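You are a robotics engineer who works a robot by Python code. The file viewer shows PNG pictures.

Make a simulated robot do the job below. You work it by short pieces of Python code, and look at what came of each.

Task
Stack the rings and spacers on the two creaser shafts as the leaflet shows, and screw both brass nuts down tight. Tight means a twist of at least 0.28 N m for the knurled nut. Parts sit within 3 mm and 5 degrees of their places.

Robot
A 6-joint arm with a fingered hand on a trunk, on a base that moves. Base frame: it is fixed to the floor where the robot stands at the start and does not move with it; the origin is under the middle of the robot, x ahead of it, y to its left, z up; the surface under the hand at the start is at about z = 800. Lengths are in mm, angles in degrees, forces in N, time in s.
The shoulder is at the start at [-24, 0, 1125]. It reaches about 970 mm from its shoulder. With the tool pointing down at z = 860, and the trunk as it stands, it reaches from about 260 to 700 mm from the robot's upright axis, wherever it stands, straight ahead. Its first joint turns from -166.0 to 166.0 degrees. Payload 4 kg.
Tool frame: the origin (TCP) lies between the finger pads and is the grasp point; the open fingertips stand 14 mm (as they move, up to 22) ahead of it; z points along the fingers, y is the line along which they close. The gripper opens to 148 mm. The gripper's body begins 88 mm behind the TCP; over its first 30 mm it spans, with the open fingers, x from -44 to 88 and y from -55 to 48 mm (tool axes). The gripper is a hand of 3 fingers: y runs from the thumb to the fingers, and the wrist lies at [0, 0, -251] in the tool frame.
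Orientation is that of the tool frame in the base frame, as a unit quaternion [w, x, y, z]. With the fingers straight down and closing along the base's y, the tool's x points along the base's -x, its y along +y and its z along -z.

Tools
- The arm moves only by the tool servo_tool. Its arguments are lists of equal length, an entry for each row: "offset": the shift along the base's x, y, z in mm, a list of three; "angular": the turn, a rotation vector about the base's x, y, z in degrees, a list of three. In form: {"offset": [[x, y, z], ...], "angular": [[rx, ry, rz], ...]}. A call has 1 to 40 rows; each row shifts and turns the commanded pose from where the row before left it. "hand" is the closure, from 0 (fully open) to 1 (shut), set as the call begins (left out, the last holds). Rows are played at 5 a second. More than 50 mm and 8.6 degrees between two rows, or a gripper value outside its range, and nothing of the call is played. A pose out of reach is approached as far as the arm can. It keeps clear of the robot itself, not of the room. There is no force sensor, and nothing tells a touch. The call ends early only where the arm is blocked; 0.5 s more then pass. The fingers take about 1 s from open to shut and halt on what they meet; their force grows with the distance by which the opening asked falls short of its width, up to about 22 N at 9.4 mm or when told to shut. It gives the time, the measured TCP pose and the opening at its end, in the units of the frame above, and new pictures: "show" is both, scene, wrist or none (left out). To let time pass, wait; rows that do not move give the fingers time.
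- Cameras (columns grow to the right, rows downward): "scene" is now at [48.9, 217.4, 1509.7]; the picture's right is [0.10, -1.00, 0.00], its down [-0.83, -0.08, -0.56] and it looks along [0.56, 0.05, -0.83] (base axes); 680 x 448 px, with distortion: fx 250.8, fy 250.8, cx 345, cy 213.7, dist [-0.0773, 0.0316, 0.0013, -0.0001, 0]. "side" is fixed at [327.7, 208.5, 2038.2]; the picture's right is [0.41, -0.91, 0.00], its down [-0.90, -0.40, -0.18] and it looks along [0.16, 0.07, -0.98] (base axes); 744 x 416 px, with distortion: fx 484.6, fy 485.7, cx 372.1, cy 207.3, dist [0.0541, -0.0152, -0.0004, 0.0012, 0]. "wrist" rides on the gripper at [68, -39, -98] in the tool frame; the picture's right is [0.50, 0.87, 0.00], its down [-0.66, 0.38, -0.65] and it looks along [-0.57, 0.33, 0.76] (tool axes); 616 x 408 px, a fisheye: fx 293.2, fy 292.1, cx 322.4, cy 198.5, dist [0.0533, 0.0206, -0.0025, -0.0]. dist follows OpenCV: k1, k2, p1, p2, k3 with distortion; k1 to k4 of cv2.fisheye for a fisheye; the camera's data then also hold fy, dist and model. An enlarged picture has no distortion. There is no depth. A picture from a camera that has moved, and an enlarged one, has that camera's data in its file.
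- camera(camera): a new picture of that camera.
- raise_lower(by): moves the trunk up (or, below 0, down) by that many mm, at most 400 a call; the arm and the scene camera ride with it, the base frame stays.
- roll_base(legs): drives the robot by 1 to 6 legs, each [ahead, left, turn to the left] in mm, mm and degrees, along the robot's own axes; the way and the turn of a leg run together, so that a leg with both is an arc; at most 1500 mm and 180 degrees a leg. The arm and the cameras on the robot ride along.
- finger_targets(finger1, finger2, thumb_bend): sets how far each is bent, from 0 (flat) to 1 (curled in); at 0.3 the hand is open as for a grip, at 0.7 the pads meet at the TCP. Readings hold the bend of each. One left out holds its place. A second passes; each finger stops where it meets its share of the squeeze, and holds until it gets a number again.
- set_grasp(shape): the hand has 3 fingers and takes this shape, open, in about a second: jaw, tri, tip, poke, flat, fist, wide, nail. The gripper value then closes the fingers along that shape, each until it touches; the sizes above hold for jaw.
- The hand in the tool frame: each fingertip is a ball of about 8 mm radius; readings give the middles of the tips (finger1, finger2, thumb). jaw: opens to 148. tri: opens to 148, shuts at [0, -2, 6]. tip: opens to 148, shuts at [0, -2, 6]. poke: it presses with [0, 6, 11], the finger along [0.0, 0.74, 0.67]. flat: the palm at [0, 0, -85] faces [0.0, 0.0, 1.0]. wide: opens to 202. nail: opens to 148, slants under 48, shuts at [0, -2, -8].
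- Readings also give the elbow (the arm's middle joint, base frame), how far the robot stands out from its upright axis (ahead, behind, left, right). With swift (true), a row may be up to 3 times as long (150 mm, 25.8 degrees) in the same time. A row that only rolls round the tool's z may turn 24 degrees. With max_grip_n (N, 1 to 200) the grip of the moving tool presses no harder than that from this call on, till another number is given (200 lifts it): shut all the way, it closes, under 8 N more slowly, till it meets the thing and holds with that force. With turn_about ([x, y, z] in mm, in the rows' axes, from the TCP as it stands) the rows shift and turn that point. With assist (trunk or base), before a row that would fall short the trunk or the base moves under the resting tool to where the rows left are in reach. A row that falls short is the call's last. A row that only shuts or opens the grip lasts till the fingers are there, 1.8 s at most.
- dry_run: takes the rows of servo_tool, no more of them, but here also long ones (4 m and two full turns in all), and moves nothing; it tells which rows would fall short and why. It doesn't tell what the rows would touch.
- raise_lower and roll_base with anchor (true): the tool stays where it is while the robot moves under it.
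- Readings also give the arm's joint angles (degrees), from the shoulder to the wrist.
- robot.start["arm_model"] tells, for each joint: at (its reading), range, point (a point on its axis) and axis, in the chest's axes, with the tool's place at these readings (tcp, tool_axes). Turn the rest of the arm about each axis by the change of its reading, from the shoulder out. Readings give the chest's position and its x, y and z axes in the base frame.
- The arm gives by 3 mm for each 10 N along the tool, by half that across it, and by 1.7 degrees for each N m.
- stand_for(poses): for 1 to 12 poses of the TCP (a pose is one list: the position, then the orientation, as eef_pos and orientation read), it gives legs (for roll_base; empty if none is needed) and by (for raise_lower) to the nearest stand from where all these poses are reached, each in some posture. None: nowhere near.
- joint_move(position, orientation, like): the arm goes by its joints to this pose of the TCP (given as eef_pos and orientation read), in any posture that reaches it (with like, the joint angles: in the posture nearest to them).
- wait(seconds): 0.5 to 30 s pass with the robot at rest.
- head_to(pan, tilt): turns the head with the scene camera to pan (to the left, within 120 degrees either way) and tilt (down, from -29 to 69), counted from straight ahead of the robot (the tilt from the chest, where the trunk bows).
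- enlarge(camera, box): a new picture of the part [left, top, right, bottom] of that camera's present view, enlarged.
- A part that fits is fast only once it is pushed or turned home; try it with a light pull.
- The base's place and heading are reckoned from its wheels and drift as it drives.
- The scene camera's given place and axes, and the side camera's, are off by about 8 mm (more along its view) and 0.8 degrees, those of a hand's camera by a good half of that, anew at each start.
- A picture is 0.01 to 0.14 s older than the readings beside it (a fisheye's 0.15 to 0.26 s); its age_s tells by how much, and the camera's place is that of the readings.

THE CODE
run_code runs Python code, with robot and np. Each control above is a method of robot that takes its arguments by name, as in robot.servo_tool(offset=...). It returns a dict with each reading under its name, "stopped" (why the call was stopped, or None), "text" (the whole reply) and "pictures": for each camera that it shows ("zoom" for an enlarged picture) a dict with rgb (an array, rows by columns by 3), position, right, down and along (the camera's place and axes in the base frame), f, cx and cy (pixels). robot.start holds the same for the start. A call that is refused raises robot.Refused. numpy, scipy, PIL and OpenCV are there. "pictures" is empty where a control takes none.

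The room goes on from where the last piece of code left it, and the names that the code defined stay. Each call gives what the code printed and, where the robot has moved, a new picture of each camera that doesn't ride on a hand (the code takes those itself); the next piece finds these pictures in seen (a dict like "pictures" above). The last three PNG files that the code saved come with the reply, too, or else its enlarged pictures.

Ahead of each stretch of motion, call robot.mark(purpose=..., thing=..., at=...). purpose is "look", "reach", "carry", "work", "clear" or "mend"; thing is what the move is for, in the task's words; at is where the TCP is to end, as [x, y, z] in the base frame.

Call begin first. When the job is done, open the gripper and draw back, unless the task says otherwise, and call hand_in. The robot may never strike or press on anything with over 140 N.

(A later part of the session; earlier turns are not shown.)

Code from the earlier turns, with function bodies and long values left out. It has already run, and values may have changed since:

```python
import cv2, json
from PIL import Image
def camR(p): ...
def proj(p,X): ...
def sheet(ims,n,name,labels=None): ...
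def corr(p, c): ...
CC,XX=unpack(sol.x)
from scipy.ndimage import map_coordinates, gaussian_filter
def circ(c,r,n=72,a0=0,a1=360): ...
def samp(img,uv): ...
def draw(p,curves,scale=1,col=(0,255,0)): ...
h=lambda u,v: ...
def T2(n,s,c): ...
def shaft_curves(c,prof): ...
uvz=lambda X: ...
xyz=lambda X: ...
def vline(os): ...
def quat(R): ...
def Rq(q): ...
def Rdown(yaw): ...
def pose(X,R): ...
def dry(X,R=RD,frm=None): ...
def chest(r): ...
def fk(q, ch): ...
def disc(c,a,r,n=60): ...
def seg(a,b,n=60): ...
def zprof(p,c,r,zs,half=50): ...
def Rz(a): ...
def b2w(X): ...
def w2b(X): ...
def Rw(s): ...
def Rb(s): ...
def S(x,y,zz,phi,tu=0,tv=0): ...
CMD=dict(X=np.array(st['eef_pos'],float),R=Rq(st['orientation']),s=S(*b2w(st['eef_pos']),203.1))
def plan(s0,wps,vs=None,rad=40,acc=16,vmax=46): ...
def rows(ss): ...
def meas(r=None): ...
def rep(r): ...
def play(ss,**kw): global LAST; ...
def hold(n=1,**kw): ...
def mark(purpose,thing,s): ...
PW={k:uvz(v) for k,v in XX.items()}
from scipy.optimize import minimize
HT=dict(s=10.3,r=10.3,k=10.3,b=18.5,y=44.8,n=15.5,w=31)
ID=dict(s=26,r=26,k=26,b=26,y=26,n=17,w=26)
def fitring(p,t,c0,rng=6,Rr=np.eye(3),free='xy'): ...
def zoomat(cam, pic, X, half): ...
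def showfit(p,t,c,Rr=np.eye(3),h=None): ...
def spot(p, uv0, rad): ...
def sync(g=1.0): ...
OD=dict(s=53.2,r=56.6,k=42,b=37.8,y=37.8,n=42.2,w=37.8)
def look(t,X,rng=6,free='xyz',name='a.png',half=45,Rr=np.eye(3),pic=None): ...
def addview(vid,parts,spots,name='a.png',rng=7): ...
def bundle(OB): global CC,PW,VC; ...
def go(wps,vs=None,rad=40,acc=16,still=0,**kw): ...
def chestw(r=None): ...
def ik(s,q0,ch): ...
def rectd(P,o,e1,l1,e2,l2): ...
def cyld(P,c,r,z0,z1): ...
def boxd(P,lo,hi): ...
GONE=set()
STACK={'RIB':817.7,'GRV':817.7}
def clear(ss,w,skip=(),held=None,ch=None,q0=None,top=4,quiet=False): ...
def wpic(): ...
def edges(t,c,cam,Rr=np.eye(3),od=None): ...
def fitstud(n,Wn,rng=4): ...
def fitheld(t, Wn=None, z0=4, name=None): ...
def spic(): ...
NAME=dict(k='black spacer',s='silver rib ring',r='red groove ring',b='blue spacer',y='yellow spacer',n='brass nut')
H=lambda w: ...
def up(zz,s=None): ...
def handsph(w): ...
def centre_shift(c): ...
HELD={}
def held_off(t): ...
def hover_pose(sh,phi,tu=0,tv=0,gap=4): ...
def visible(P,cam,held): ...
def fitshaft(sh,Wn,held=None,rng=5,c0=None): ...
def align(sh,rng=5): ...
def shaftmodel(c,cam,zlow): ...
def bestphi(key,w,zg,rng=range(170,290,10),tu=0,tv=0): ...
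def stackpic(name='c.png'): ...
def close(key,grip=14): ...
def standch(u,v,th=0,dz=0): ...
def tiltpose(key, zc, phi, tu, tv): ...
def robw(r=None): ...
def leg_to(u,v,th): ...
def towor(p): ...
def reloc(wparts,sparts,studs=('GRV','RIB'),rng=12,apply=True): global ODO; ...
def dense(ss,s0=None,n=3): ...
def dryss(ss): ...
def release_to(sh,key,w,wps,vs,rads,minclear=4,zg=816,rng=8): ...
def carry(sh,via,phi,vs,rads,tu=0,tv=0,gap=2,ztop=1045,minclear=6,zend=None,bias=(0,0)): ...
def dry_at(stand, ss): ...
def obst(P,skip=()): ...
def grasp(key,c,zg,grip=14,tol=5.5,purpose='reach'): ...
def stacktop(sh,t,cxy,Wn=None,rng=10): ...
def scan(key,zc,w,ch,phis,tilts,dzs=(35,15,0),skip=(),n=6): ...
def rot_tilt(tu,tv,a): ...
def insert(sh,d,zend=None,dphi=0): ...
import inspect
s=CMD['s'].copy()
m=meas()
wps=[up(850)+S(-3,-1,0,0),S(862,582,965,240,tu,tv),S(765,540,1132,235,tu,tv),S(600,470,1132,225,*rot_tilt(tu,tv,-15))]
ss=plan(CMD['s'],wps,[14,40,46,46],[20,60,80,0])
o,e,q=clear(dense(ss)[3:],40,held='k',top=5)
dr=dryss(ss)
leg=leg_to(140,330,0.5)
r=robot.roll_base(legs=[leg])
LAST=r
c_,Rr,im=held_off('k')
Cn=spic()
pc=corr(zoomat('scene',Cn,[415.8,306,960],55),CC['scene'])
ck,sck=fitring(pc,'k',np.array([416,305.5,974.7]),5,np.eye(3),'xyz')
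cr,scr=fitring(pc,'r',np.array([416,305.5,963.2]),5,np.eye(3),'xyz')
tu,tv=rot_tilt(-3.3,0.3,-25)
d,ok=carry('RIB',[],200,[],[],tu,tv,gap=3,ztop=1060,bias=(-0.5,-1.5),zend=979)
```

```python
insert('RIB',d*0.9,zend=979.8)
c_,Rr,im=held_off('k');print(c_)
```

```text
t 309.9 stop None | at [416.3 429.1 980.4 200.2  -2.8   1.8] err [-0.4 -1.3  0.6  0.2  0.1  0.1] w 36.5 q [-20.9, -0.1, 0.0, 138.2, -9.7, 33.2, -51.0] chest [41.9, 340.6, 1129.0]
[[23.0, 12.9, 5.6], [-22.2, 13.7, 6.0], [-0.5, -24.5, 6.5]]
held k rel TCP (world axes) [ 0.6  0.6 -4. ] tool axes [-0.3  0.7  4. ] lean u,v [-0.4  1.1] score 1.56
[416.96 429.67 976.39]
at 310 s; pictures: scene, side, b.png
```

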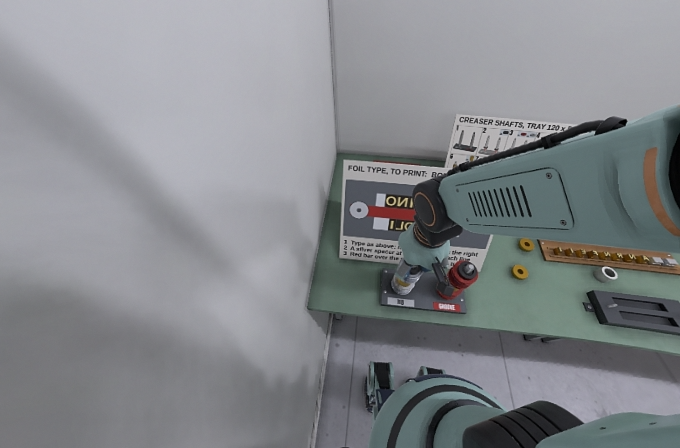

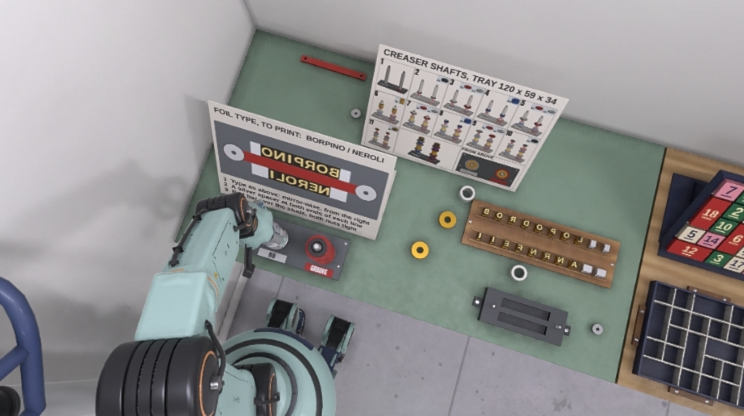

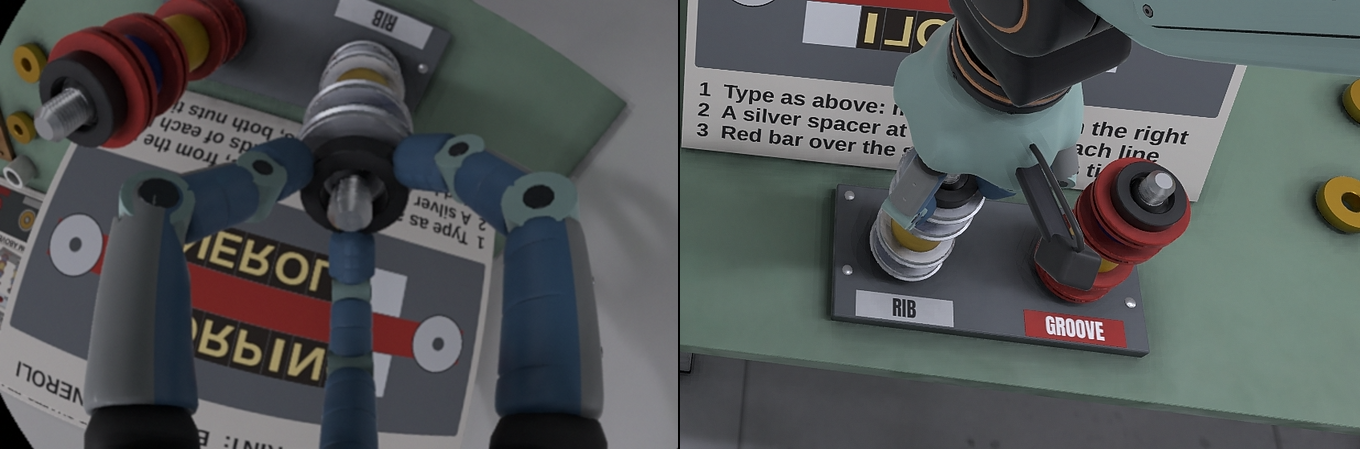

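```python
print(OD,ID,HT,NAME)
bestphi('n2',62,817,range(200,270,10));print()
bestphi('n1',62,817,range(160,270,10))
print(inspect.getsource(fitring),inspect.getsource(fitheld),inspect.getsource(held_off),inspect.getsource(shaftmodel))
```

```text
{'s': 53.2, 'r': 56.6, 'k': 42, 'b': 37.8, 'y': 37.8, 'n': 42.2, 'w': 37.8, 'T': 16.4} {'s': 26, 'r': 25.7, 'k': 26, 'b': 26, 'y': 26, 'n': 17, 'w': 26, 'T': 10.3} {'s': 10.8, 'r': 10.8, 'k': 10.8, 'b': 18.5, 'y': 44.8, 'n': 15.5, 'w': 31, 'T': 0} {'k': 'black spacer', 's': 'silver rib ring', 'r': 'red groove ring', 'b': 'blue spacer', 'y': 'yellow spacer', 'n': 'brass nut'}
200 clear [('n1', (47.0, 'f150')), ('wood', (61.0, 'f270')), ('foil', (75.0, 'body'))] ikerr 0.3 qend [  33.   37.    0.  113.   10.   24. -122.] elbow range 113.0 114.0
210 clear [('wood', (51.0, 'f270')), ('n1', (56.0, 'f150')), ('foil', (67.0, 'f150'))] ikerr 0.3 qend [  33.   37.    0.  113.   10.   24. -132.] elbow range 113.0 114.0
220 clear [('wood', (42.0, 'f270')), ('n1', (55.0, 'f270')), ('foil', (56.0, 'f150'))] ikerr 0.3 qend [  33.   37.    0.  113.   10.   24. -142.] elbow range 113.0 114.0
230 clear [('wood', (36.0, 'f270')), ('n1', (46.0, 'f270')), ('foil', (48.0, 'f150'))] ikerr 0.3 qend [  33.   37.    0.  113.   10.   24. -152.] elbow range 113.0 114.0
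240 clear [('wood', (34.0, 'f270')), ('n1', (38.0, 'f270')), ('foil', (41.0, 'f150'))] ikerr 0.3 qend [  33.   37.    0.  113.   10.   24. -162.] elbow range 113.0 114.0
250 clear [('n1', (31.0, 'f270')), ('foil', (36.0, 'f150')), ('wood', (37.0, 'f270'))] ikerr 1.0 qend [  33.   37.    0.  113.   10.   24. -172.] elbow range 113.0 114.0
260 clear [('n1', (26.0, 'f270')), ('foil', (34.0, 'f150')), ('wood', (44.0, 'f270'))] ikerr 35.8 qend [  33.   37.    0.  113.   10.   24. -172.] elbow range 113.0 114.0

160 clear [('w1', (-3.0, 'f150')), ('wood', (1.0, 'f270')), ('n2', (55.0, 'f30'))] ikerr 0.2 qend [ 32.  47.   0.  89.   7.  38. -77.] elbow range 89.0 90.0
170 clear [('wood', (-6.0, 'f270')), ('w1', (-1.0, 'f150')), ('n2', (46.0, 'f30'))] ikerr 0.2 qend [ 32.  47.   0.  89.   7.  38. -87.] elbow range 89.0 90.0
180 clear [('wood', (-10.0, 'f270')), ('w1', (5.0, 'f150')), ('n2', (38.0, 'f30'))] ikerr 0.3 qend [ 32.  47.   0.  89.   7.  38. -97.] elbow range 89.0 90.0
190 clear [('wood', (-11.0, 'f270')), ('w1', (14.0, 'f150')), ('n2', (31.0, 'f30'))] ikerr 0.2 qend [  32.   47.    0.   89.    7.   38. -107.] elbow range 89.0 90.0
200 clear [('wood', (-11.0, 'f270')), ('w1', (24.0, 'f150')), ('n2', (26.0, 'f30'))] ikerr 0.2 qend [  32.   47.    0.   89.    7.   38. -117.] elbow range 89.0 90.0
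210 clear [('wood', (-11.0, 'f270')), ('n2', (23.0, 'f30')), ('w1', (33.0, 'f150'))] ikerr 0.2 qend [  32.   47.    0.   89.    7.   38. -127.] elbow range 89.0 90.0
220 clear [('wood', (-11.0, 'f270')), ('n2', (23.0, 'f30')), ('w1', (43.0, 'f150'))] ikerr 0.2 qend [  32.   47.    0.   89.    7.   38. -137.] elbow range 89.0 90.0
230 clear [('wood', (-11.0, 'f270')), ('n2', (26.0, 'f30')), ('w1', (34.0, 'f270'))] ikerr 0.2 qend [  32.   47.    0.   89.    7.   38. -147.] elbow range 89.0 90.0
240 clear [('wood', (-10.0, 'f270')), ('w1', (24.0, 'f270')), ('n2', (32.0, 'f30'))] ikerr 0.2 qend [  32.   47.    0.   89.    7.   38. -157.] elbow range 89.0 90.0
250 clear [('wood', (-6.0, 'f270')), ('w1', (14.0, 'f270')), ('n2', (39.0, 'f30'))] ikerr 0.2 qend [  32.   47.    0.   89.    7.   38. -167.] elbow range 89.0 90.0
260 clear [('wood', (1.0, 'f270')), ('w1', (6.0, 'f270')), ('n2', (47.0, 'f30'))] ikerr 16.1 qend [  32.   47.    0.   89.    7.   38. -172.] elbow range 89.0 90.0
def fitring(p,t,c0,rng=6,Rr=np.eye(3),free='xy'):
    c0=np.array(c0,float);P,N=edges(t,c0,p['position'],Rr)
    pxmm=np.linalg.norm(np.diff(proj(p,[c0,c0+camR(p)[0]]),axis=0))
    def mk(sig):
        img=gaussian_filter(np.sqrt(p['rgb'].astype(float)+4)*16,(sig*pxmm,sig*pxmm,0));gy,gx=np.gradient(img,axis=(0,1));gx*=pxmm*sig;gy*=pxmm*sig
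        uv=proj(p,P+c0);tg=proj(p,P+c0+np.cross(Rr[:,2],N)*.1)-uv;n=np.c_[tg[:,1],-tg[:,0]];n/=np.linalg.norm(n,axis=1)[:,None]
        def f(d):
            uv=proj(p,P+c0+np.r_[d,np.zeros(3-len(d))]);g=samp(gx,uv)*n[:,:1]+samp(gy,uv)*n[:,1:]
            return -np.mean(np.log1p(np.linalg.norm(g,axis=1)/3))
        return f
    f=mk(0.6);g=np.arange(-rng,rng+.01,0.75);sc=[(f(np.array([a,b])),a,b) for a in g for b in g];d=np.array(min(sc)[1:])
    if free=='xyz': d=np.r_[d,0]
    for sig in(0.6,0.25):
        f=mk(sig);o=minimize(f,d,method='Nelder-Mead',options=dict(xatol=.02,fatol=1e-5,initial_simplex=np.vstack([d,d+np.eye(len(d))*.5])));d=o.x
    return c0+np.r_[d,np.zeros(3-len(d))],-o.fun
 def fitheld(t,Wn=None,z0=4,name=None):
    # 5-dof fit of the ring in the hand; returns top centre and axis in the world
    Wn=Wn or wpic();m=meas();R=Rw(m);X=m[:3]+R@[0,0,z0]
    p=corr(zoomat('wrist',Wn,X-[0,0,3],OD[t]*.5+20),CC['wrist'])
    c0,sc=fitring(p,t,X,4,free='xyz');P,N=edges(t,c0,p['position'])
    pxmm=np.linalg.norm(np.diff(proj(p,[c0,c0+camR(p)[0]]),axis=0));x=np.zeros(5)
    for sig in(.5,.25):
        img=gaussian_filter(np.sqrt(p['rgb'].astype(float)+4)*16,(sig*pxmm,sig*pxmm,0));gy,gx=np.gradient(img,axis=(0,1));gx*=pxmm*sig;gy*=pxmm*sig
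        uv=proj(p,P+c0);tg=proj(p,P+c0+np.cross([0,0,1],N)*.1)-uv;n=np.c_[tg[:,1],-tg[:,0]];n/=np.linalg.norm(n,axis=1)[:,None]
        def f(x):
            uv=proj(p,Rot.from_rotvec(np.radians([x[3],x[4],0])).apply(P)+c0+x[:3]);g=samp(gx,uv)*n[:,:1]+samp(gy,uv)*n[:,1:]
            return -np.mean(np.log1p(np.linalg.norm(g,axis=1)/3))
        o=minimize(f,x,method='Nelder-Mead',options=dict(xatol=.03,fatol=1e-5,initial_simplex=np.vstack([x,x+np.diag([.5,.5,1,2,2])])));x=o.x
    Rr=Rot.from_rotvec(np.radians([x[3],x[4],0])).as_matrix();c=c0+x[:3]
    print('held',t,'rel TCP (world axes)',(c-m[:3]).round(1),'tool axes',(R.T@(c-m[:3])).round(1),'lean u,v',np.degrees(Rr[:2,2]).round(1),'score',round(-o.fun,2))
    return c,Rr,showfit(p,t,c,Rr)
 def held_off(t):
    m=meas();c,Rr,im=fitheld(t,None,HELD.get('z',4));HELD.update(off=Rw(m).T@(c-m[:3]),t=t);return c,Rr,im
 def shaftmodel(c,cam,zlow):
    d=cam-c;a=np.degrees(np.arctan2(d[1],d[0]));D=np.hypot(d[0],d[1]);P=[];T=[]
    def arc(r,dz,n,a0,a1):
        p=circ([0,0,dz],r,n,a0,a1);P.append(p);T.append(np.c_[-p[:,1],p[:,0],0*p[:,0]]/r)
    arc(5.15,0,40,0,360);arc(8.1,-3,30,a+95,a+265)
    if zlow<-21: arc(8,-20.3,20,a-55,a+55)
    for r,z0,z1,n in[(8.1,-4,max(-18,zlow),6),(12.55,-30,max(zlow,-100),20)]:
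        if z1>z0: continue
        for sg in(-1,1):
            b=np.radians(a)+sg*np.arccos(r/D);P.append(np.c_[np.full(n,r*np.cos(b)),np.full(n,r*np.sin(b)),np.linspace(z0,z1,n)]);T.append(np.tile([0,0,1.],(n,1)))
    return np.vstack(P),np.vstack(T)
at 310 s; pictures: none, as the robot has not moved
```

```python
k=PW['n2']+[0.8,-0.8,0]
wps=[up(1055),S(440,240,1055,222),S(k[0]-6,k[1]+10,950,236),S(k[0],k[1],850,238)]
c,sc=release_to('RIB','n2',62,wps,[30,46,46,25],[40,70,45,0],minclear=4,zg=817)
STACK['RIB']=974.7
```

```text
clear [('RIB', (9.0, 'tip30')), ('n2', (23.0, 'tip30')), ('foil', (43.0, 'f150')), ('GRV', (45.0, 'tip30'))] ikerr 0.3 qend [  34.   33.    0.  113.    9.   28. -159.] elbow range 113.0 137.0
t 311.1 stop None | at [416.2 429.4 980.9 200.2  -2.8   1.7] err [-0.6 -1.   1.1  0.2  0.1  0. ] w 61.6 q [-20.9, -0.2, 0.0, 138.2, -9.6, 33.2, -51.1] chest [41.6, 340.7, 1129.0]
t 315.3 stop None | at [495.3  76.3 850.8 237.9   0.2  -0.2] err [-1.3 -0.4  0.8 -0.1  0.2 -0.2] w 61.6 q [33.9, 33.2, 0.0, 113.0, 9.2, 28.1, -159.2] chest [41.5, 340.7, 1129.0]
fit n [498.6  76.7 817.7] score 1.83 rel TCP [  3.3   0.5 -33.1]
at 315 s; pictures: scene, side, a.png, c.png
```

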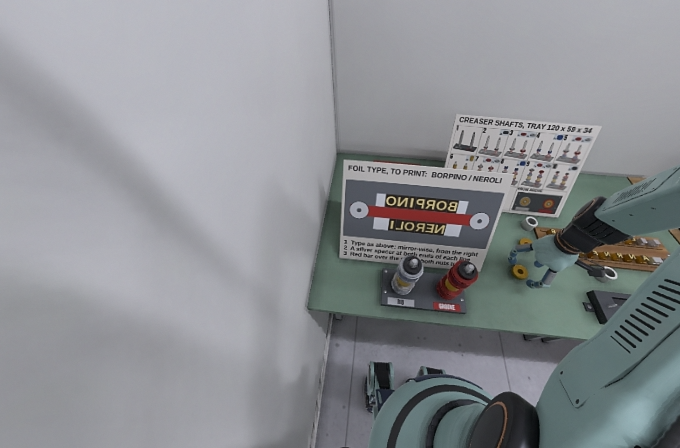

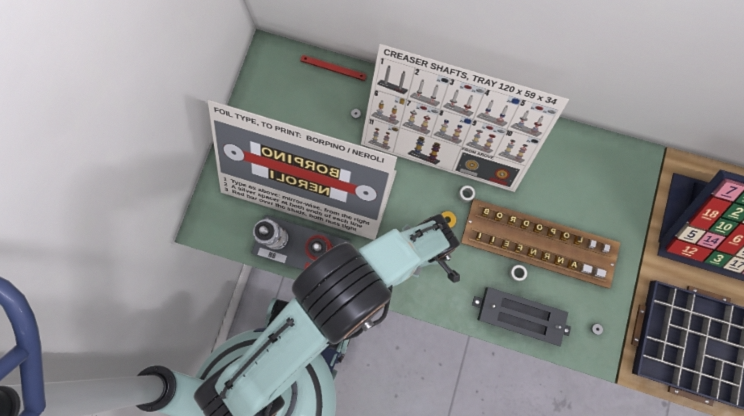

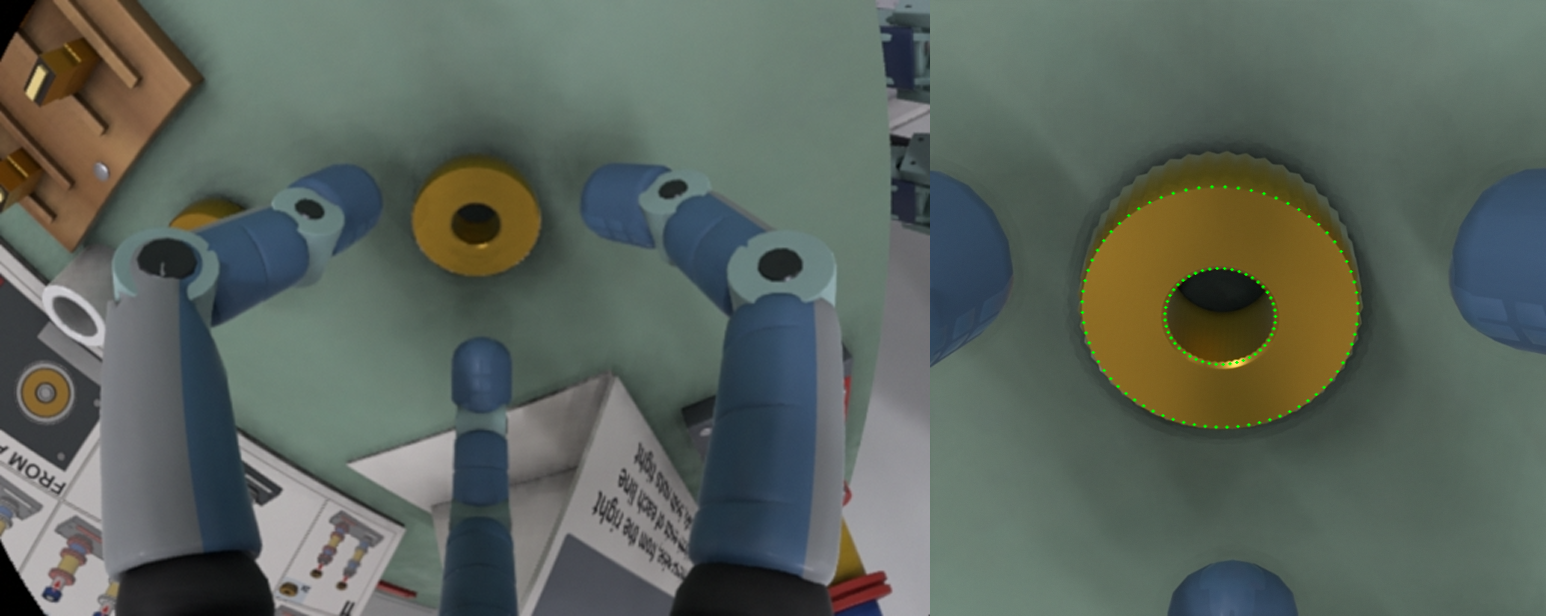

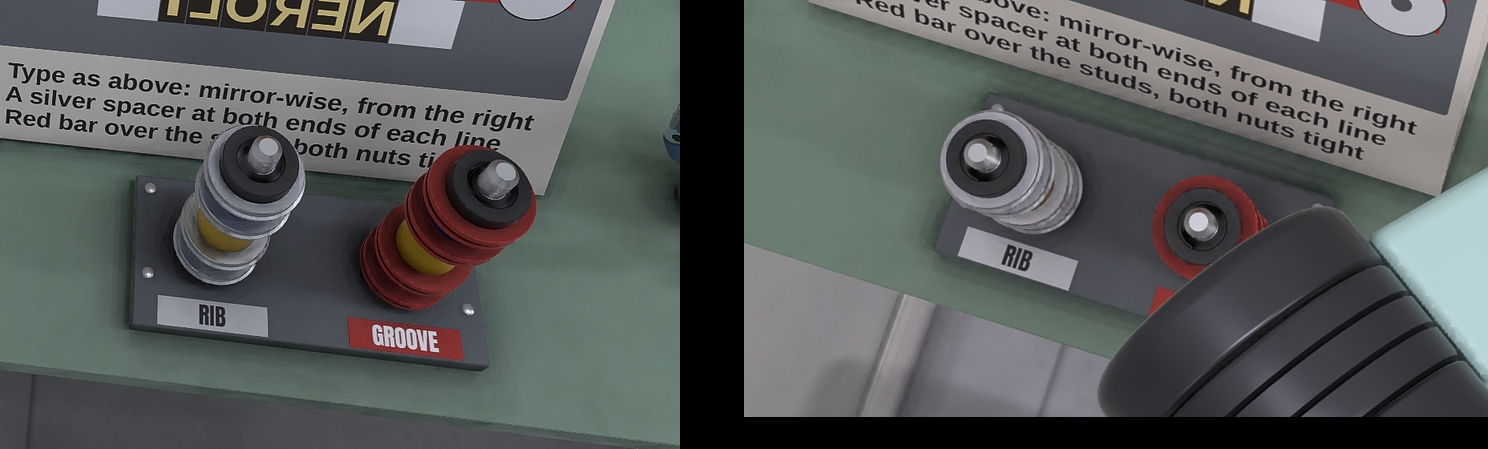

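```python
Cn=spic();pc=corr(zoomat('scene',Cn,[415.6,430.8,960],55),CC['scene'])
ck,sck=fitring(pc,'k',np.array([416.4,430,974.7]),5,np.eye(3),'xyz');print('RIB black',ck.round(1),sck)
a=robot.enlarge(camera='side',box=[355,35,575,200])['pictures']['zoom']['rgb']
b=robot.enlarge(camera='side',box=[400,125,455,170])['pictures']['zoom']['rgb']
e=robot.enlarge(camera='scene',box=[375,245,490,320])['pictures']['zoom']['rgb']
sheet([a,b,e,showfit(pc,'k',ck,np.eye(3))],2,'b.png')
```

```text
RIB black [416.8 429.8 974.7] 1.7646972549887956
at 315 s; pictures: b.png
```

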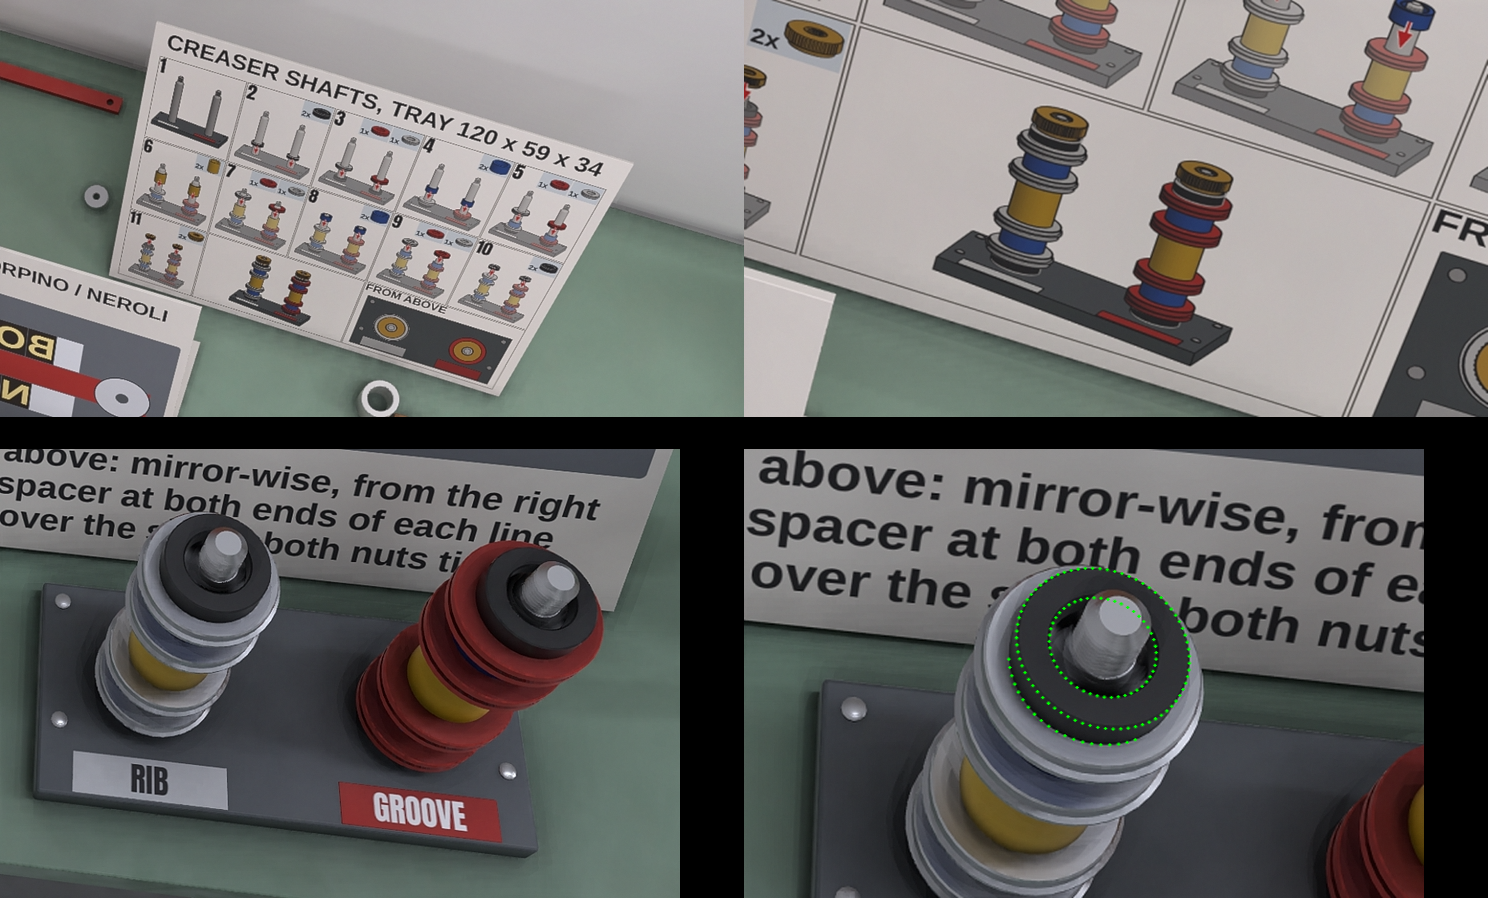

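```python
def grasp(key,c,zg,grip=14,tol=5.5,purpose='reach'):
    t=key[0];d=centre_shift(c);s=CMD['s'].copy();e=meas()-s;s[:2]+=d*.8;s[2]=zg-np.clip(e[2],-1,1)*.4
    mark(purpose,NAME[t],s)
    go([up(max(s[2]+13,PW[key][2]+19),s),s],[12,8],rad=5,acc=8,still=1)
    c2,sc=look(t,np.r_[c[:2],PW[key][2]],6,free='xyz');d=centre_shift(c2);print('off',d)
    if sc<0.9 or np.linalg.norm(d)>tol: print('NOT CLOSING');return False
    return close(key,grip)
ok=grasp('n2',c,817.3);print(ok,HELD)
```

```text
t 316.6 stop None | at [499.3  77.  816.3 237.9   0.2  -0.2] err [-1.  -0.  -0.7 -0.1  0.2 -0.2] w 61.6 q [33.3, 37.8, 0.0, 111.8, 10.2, 24.8, -159.8] chest [41.6, 340.7, 1129.0]
fit n [497.8  77.  817.5] score 1.77 rel TCP [-1.4 -0.   1.2]
off [-0.24  0.05]
t 318.3 stop None | at [499.2  77.1 816.1 237.9   0.2  -0.2] err [-1.1  0.1 -0.9 -0.1  0.2 -0.2] w 39.6 q [33.3, 37.8, 0.0, 111.8, 10.2, 24.8, -159.8] chest [41.6, 340.7, 1129.0]
[[24.3, 12.2, 5.9], [-23.6, 13.9, 4.5], [-0.1, -25.2, 4.9]]
held n rel TCP (world axes) [-0.9 -0.   3.6] tool axes [ 0.8  0.4 -3.6] lean u,v [ 0.1 -0.5] score 1.84
True {'off': array([ 0.8 ,  0.43, -3.58]), 't': 'n', 'z': -1.2535340169195024}
at 318 s; pictures: scene, side, a.png, b.png
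```

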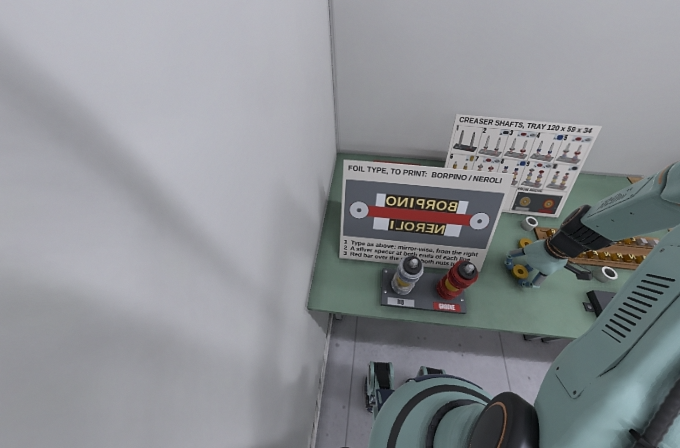

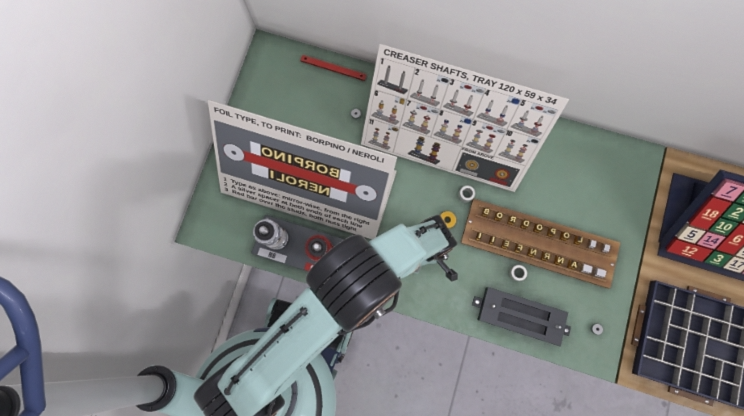

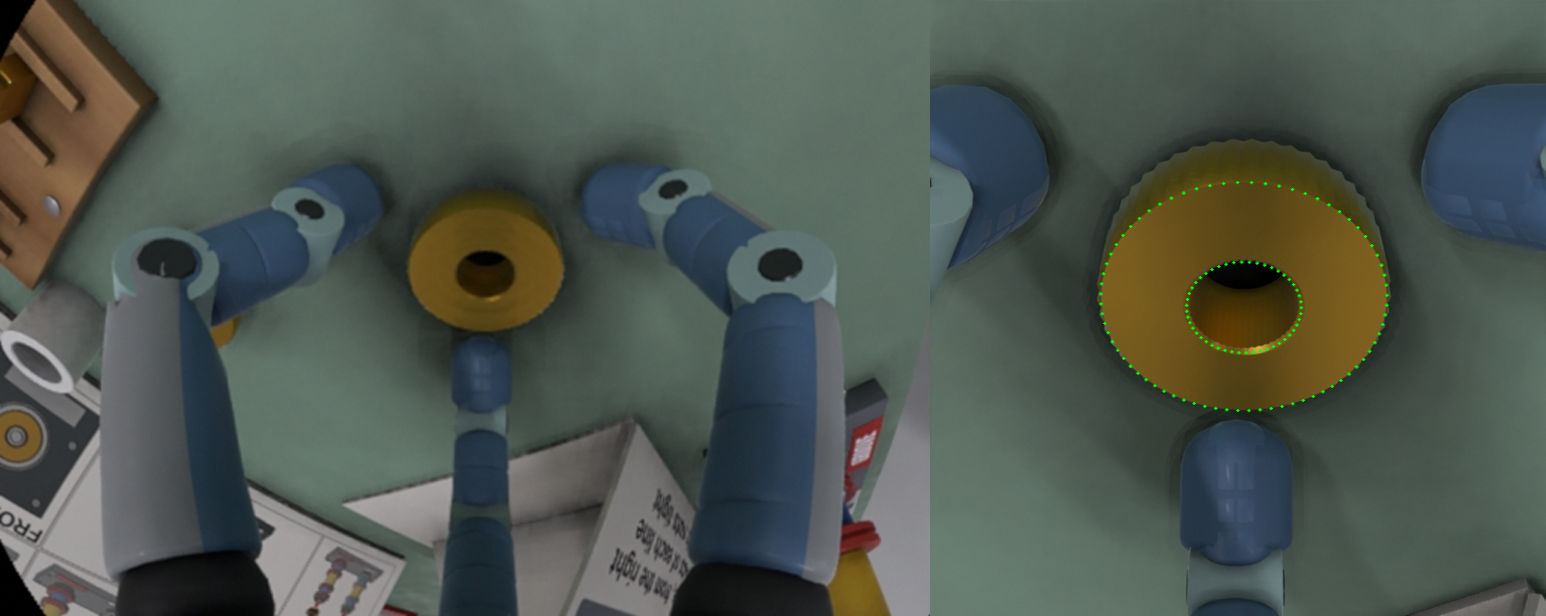

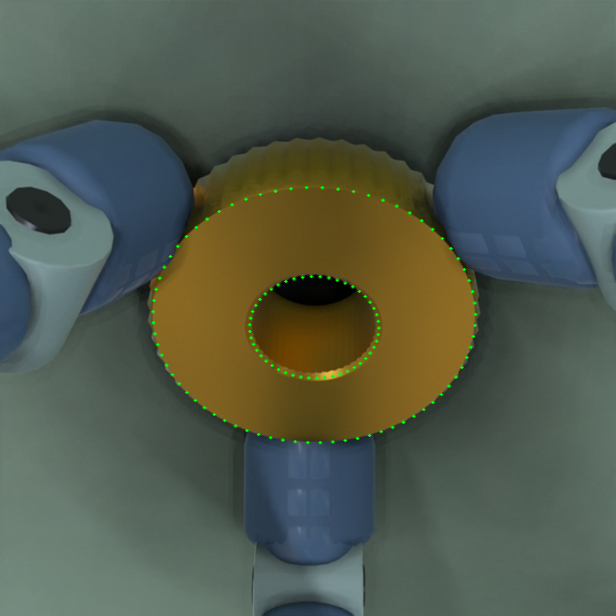

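```python
HELD['off']=np.array([0.8,0.4,-2.6])
def fitaxis(sh,Wn,held,c0=None,rng=5):
    # shaft axis from the visible rims of the top spacer and the top ring
    c0=np.array((PW[sh] if c0 is None else c0)[:2],float);cam=Wn['position'];d=cam[:2]-c0;a=np.degrees(np.arctan2(d[1],d[0]))
    rr=OD['r' if sh=='GRV' else 's']/2;P=[];T=[]
    for r_,z_,h,n in[(21,974.7,115,50),(13,974.7,70,20),(21,963.4,60,25),(rr,963.2,100,50)]:
        q=circ([0,0,z_],r_,n,a-h,a+h);P.append(q);T.append(np.c_[-q[:,1],q[:,0],0*q[:,0]]/r_)
    P=np.vstack(P);T=np.vstack(T);C=np.r_[c0,0]
    p=corr(zoomat('wrist',Wn,np.r_[c0,978],45),CC['wrist']);pxmm=np.linalg.norm(np.diff(proj(p,[C+[0,0,974],C+[0,0,974]+camR(p)[0]]),axis=0))
    uv=proj(p,P+C);tg=proj(p,P+C+T*.1)-uv;n=np.c_[tg[:,1],-tg[:,0]];n/=np.linalg.norm(n,axis=1)[:,None];tn=np.c_[-n[:,1],n[:,0]]
    ok=visible(P+C,p['position'],held) if held else np.ones(len(P),bool)
    def mk(sig):
        img=gaussian_filter(np.sqrt(p['rgb'].astype(float)+4)*16,(sig*pxmm,sig*pxmm,0));gy,gx=np.gradient(img,axis=(0,1));gx*=pxmm*sig;gy*=pxmm*sig
        def f(d):
            uv=proj(p,P+C+np.r_[d,0]);a,b=samp(gx,uv),samp(gy,uv)
            gn=np.linalg.norm(a*n[:,:1]+b*n[:,1:],axis=1);gt=np.linalg.norm(a*tn[:,:1]+b*tn[:,1:],axis=1)
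            return -np.log1p(np.maximum(gn-2*gt,0)/2)[ok].mean()
        return f
    f=mk(.5);g=np.arange(-rng,rng+.01,.5);d=np.array(min((f(np.array([a,b])),a,b) for a in g for b in g)[1:])
    o=minimize(mk(.22),d,method='Nelder-Mead',options=dict(xatol=.02,fatol=1e-5,initial_simplex=np.vstack([d,d+np.eye(2)*.4])));c=c0+o.x
    im=np.ascontiguousarray(p['rgb'].copy())
    for (u,v),k_ in zip(proj(p,P+np.r_[c,0]),ok): cv2.circle(im,(int(round(u*16)),int(round(v*16))),16,(0,255,0) if k_ else (255,0,0),-1,cv2.LINE_AA,4)
    return c,-o.fun,im
def nutcarry(sh,via,phi,vs,rads,bias=(0,0)):
    tg=hover_pose(sh,phi,0,0,4)+S(bias[0],bias[1],0,0)
    wps=list(via)+[up(1055,tg),tg];ss=plan(CMD['s'],wps,list(vs)+[46,14],list(rads)+[30,0])
    o,e,q=clear([s for s in dense(ss)[3:] if np.linalg.norm((s-tg)[:2])>5],42,held='n');dr=dryss(np.vstack([ss,up(986,tg)]));print(dr)
    assert o[0][1][0]>6 and e<1 and dr.startswith('every')
    mark('carry',NAME['n'],up(1002,tg));r=play(list(ss)+[ss[-1]]*2);print(r['fingertips'],r['joints allow a turn about the tool\'s z of'] if 'joints allow a turn about the tool\'s z of' in r else list(r))
    return nutalign(sh)
def nutalign(sh):
    Wn=wpic();c,Rr,im=fitheld('n',Wn,HELD['off'][2]);cs,sc,im2=fitaxis(sh,Wn,('n',c,Rr));b=c-Rr[:,2]*HT['n']
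    print('axis',cs.round(1),round(sc,2),'nut bottom',b.round(1),'axis-nut',(cs-b[:2]).round(1));sheet([im,im2],2,'a.png');return cs,c,Rr
cs,cn,Rn=nutcarry('GRV',[up(905)+S(-6,6,0,0),S(432,225,1055,268)],280,[28,46],[40,70],bias=(0.3,-1))
```

```text
clear [('GRV', (31.0, 'held')), ('foil', (45.0, 'f150')), ('wood', (49.0, 'f270')), ('n1', (49.0, 'f270'))] ikerr 0.2 qend [   6.   -9.    0.  135.    1.   47. -166.] elbow range 113.0 135.0
every row is in reach
t 321.8 stop None | at [ 417.9  304.4 1010.4  280.1   -0.1   -0.1] err [ 1.2 -1.2  0.5  0.1 -0.1 -0.1] w 39.7 q [5.5, -5.3, 0.0, 137.0, 1.2, 40.8, -165.9] chest [41.5, 340.7, 1129.0]
[[21.9, 12.5, 5.3], [-23.6, 13.9, 4.5], [-0.1, -25.2, 4.9]] [330.0, 0.0]
held n rel TCP (world axes) [-0.8  0.4 -0.8] tool axes [-0.1  0.9  0.8] lean u,v [ 0.  -0.9] score 1.79
axis [417.6 305.5] 1.31 nut bottom [417.1 305.  994.1] axis-nut [0.6 0.5]
at 322 s; pictures: scene, side, a.png
```

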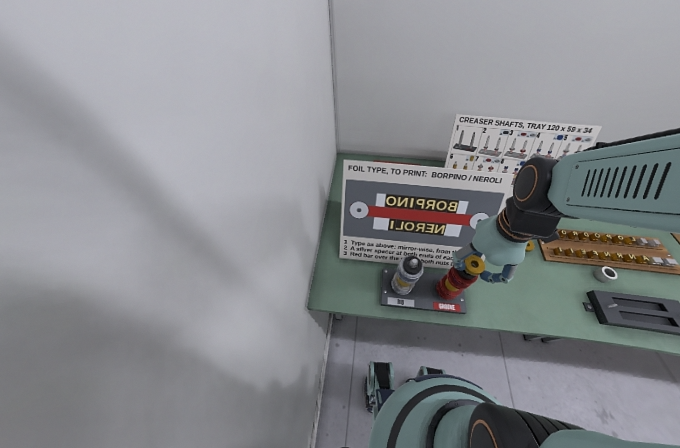

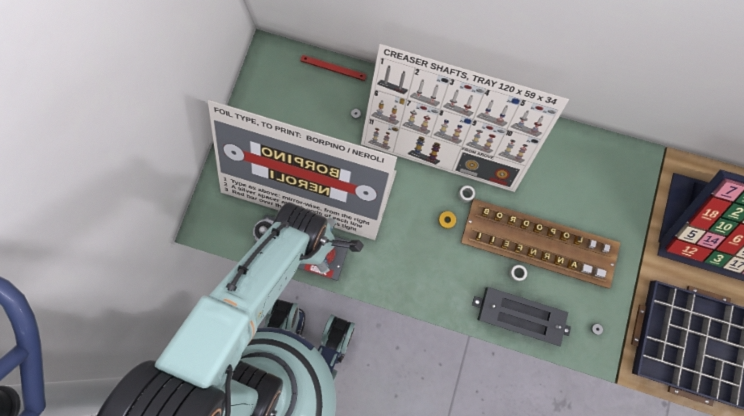

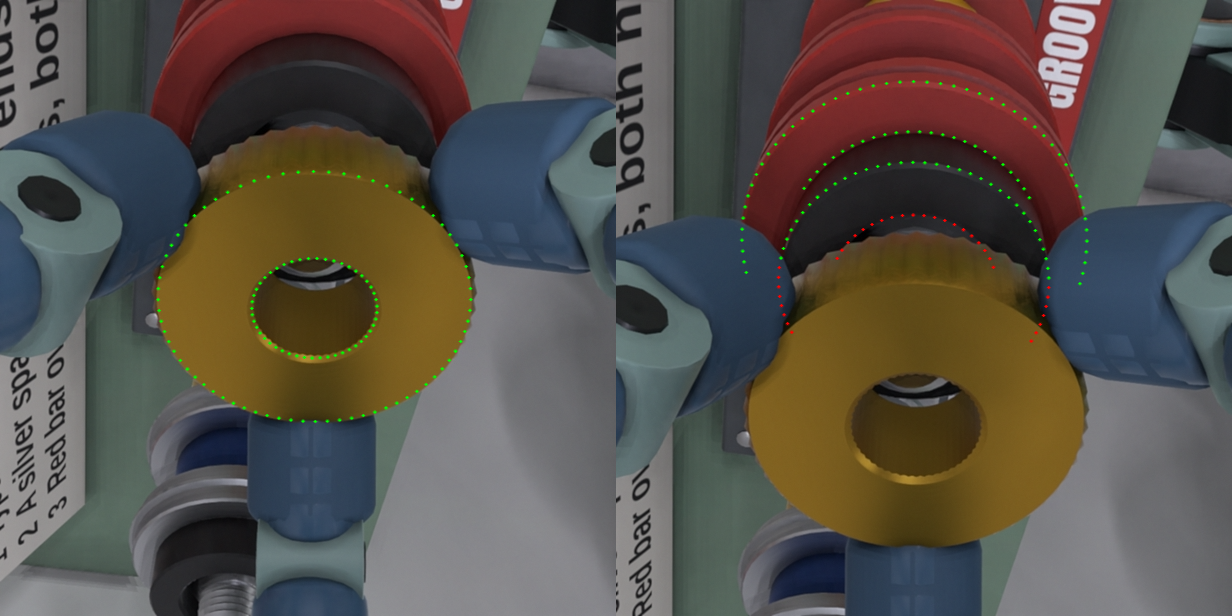

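```python
s=CMD['s'].copy();s[:2]+=[0.3,0.6];s[2]=1003.2
mark('carry',NAME['n'],s);r=go([s],[3],acc=3,still=1);print(r['fingertips'])
HELD['off'][2]=0
cs,cn,Rn=nutalign('GRV')
Image.fromarray(zoomat('scene',spic(),[416.5,305.5,990],50)['rgb']).save('b.png')
```

```text
t 322.7 stop None | at [ 418.3  304.8 1004.   280.1   -0.1   -0.1] err [ 1.3 -1.4  0.8  0.1 -0.1 -0.1] w 39.5 q [5.1, -4.6, 0.0, 137.5, 1.1, 39.5, -165.4] chest [41.9, 340.4, 1129.0]
[[21.9, 12.5, 5.3], [-23.6, 13.9, 4.5], [-0.1, -25.2, 4.9]]
held n rel TCP (world axes) [-0.3  0.3  1.3] tool axes [-0.1  0.4 -1.3] lean u,v [-0.2 -0.6] score 1.79
axis [418.5 304.6] 1.27 nut bottom [418.  305.3 989.8] axis-nut [ 0.5 -0.6]
at 323 s; pictures: scene, side, a.png, b.png
```

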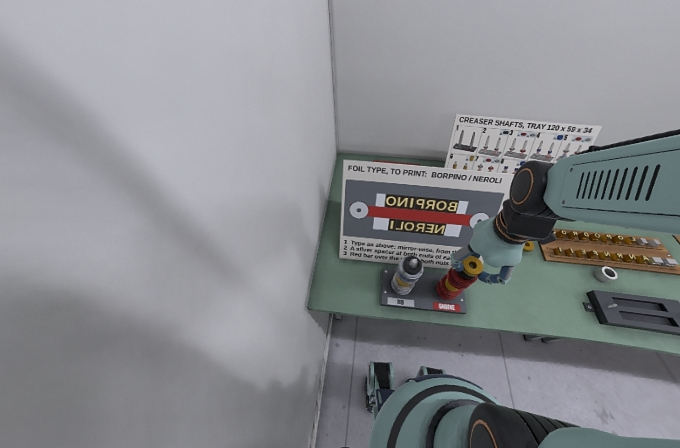

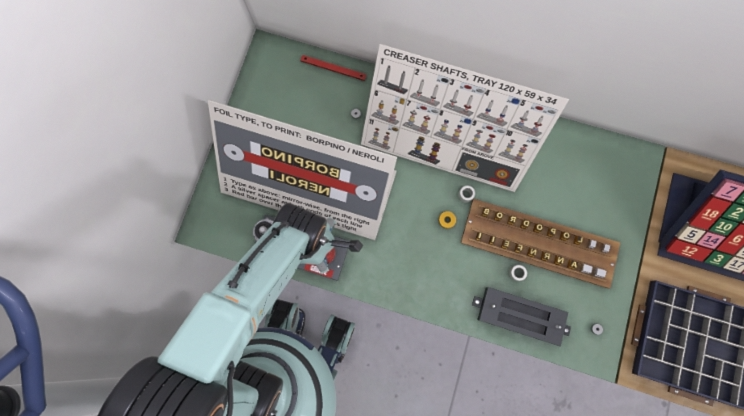

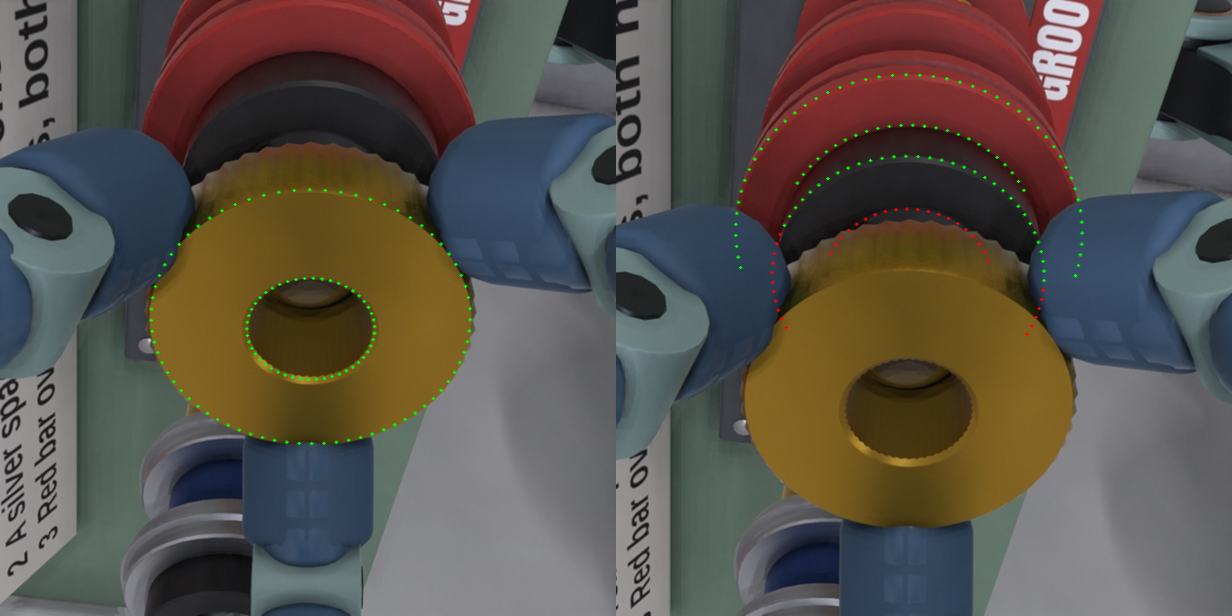

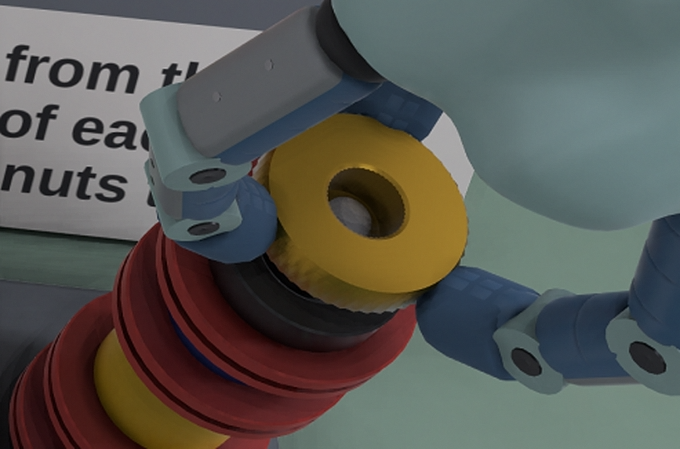

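```python
AX={'GRV':np.array([416.6,305.2]),'RIB':np.array([416.8,429.8])}
def nutz(sh,z0,rng=5,name='b.png',show=True):
    # height of the nut's top from the scene camera, the nut being on the shaft's axis
    pc=corr(zoomat('scene',spic(),np.r_[AX[sh],z0-4],45),CC['scene']);c0=np.r_[AX[sh],z0];P,N=edges('n',c0,pc['position'])
    pxmm=np.linalg.norm(np.diff(proj(pc,[c0,c0+camR(pc)[0]]),axis=0));sig=.25
    img=gaussian_filter(np.sqrt(pc['rgb'].astype(float)+4)*16,(sig*pxmm,sig*pxmm,0));gy,gx=np.gradient(img,axis=(0,1));gx*=pxmm*sig;gy*=pxmm*sig
    uv=proj(pc,P+c0);tg=proj(pc,P+c0+np.cross([0,0,1],N)*.1)-uv;n=np.c_[tg[:,1],-tg[:,0]];n/=np.linalg.norm(n,axis=1)[:,None]
    def f(d):
        uv=proj(pc,P+c0+d);g=samp(gx,uv)*n[:,:1]+samp(gy,uv)*n[:,1:];return -np.mean(np.log1p(np.linalg.norm(g,axis=1)/3))
    ray=c0-pc['position'];side=np.cross(ray,[0,0,1]);side/=np.linalg.norm(side)
    sc,dz,ds=min((f(side*b+[0,0,a]),a,b) for a in np.arange(-rng,rng,.1) for b in np.arange(-1.5,1.6,.15))
    c=c0+side*ds+[0,0,dz];print('nut top (scene)',round(c[2],2),'sideways',round(ds,2),'score',round(-sc,2))
    im=showfit(pc,'n',c,np.eye(3))
    if show: Image.fromarray(im).save(name)
    return c[2],im
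def prof(total,vmax=22,acc=8):
    n=2
    while True:
        v=np.minimum(vmax,acc*np.minimum(np.arange(n)+1,n-np.arange(n)))
        if v.sum()>=total: return np.cumsum(v)/v.sum()
        n+=1
def twist(phi,dz=0,vmax=22,acc=8,dxy=(0,0),pre=0,post=0,**kw):
    s0=CMD['s'].copy();ss=[s0]*pre+[s0+S(dxy[0]*t,dxy[1]*t,dz*t,(phi-s0[3])*t) for t in prof(abs(phi-s0[3]),vmax,acc)];ss+=[ss[-1]]*post
    try: return play(ss,**kw)
    except robot.Refused as e:
        print('refused:',e);raise
z0,_=nutz('GRV',1005)
s=CMD['s'];ss=[s+S(0,0,0,-a) for a in range(0,331,15)];o,e,q=clear(ss,42,skip=['GRV']);dr=dryss(np.array(ss[1:]));print(dr)
assert dr.startswith('every') and o[0][1][0]>10
mark('work',NAME['n'],up(1000.7));r=twist(-50,dz=-2.5,vmax=16,acc=6,post=1);print(r['fingertips'])
z1,_=nutz('GRV',z0-2);c_,Rr,im=fitheld('n',None,0);Image.fromarray(im).save('a.png');print(c_)
```

```text
nut top (scene) 1003.3 sideways -0.0 score 1.79
clear [('RIB', (56.0, 'f150')), ('foil', (114.0, 'f150')), ('plate', (171.0, 'tip30')), ('foilbase', (189.0, 'tip150'))] ikerr 0.0 qend [  5.  -5.   0. 138.   1.  39. 165.] elbow range 138.0 138.0
every row is in reach
t 327.7 stop None | at [ 417.7  305.4 1000.1  -50.1   -0.1    0.1] err [ 0.7 -0.8 -0.6 -0.1 -0.1  0.1] w 39.4 q [5.3, -4.1, 0.0, 137.8, 1.2, 38.6, 164.4] chest [42.0, 341.1, 1129.0]
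[[22.4, 11.6, 4.7], [-24.4, 13.2, 4.6], [0.7, -25.8, 6.0]]
nut top (scene) 1000.6 sideways -0.3 score 0.99
held n rel TCP (world axes) [ 1.2 -0.2  1. ] tool axes [ 0.4 -1.2 -1. ] lean u,v [-0.2 -0.8] score 1.72
[ 418.93  305.16 1001.12]
at 328 s; pictures: scene, side, b.png, a.png
```

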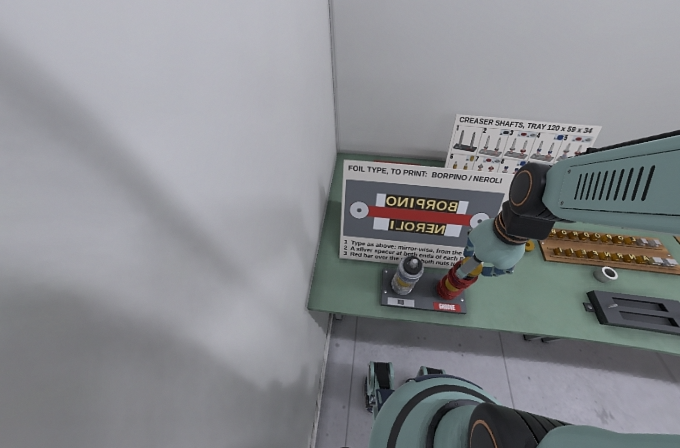

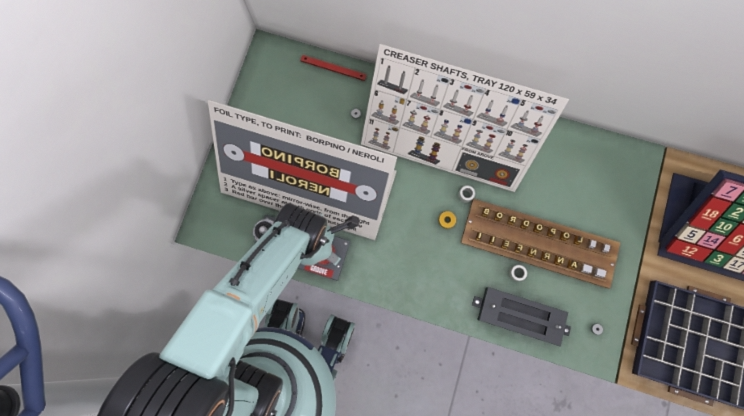

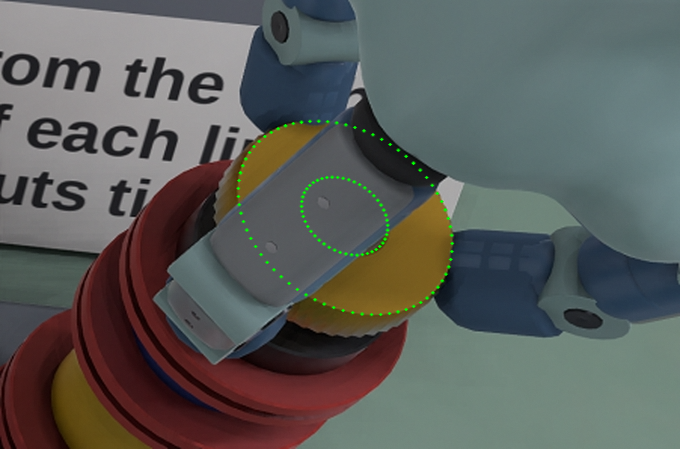

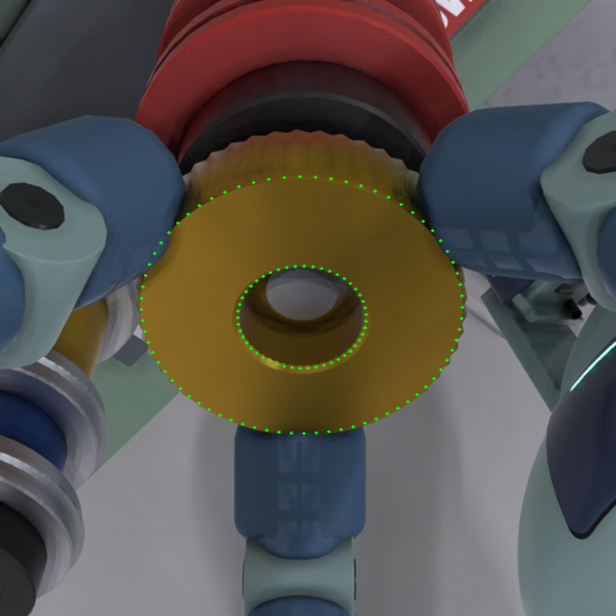

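```python
mark('work',NAME['n'],CMD['s']);r=twist(280,dz=0,vmax=23.5,acc=10,pre=1,hand=H(55));print(r['fingertips'])
z2,_=nutz('GRV',1000.6);c_,Rr,im=fitheld('n',None,0);Image.fromarray(im).save('a.png');print(c_)
```

```text
t 332.1 stop None | at [ 417.7  304.8 1001.8  280.1    0.4    0.1] err [ 0.7 -1.4  1.1  0.1  0.4  0.1] w 55.7 q [5.1, -4.0, 0.0, 137.5, 0.8, 39.3, -165.4] chest [41.5, 340.7, 1129.0]
[[30.5, 18.4, 6.3], [-31.1, 17.9, 6.2], [-0.3, -36.2, 5.8]]
nut top (scene) 1000.3 sideways -0.15 score 1.85
held n rel TCP (world axes) [ 1.5  0.3 -2.3] tool axes [-0.8 -1.4  2.3] lean u,v [ 0.1 -0.9] score 1.8
[419.27 305.08 999.52]
at 332 s; pictures: scene, side, b.png, a.png
```

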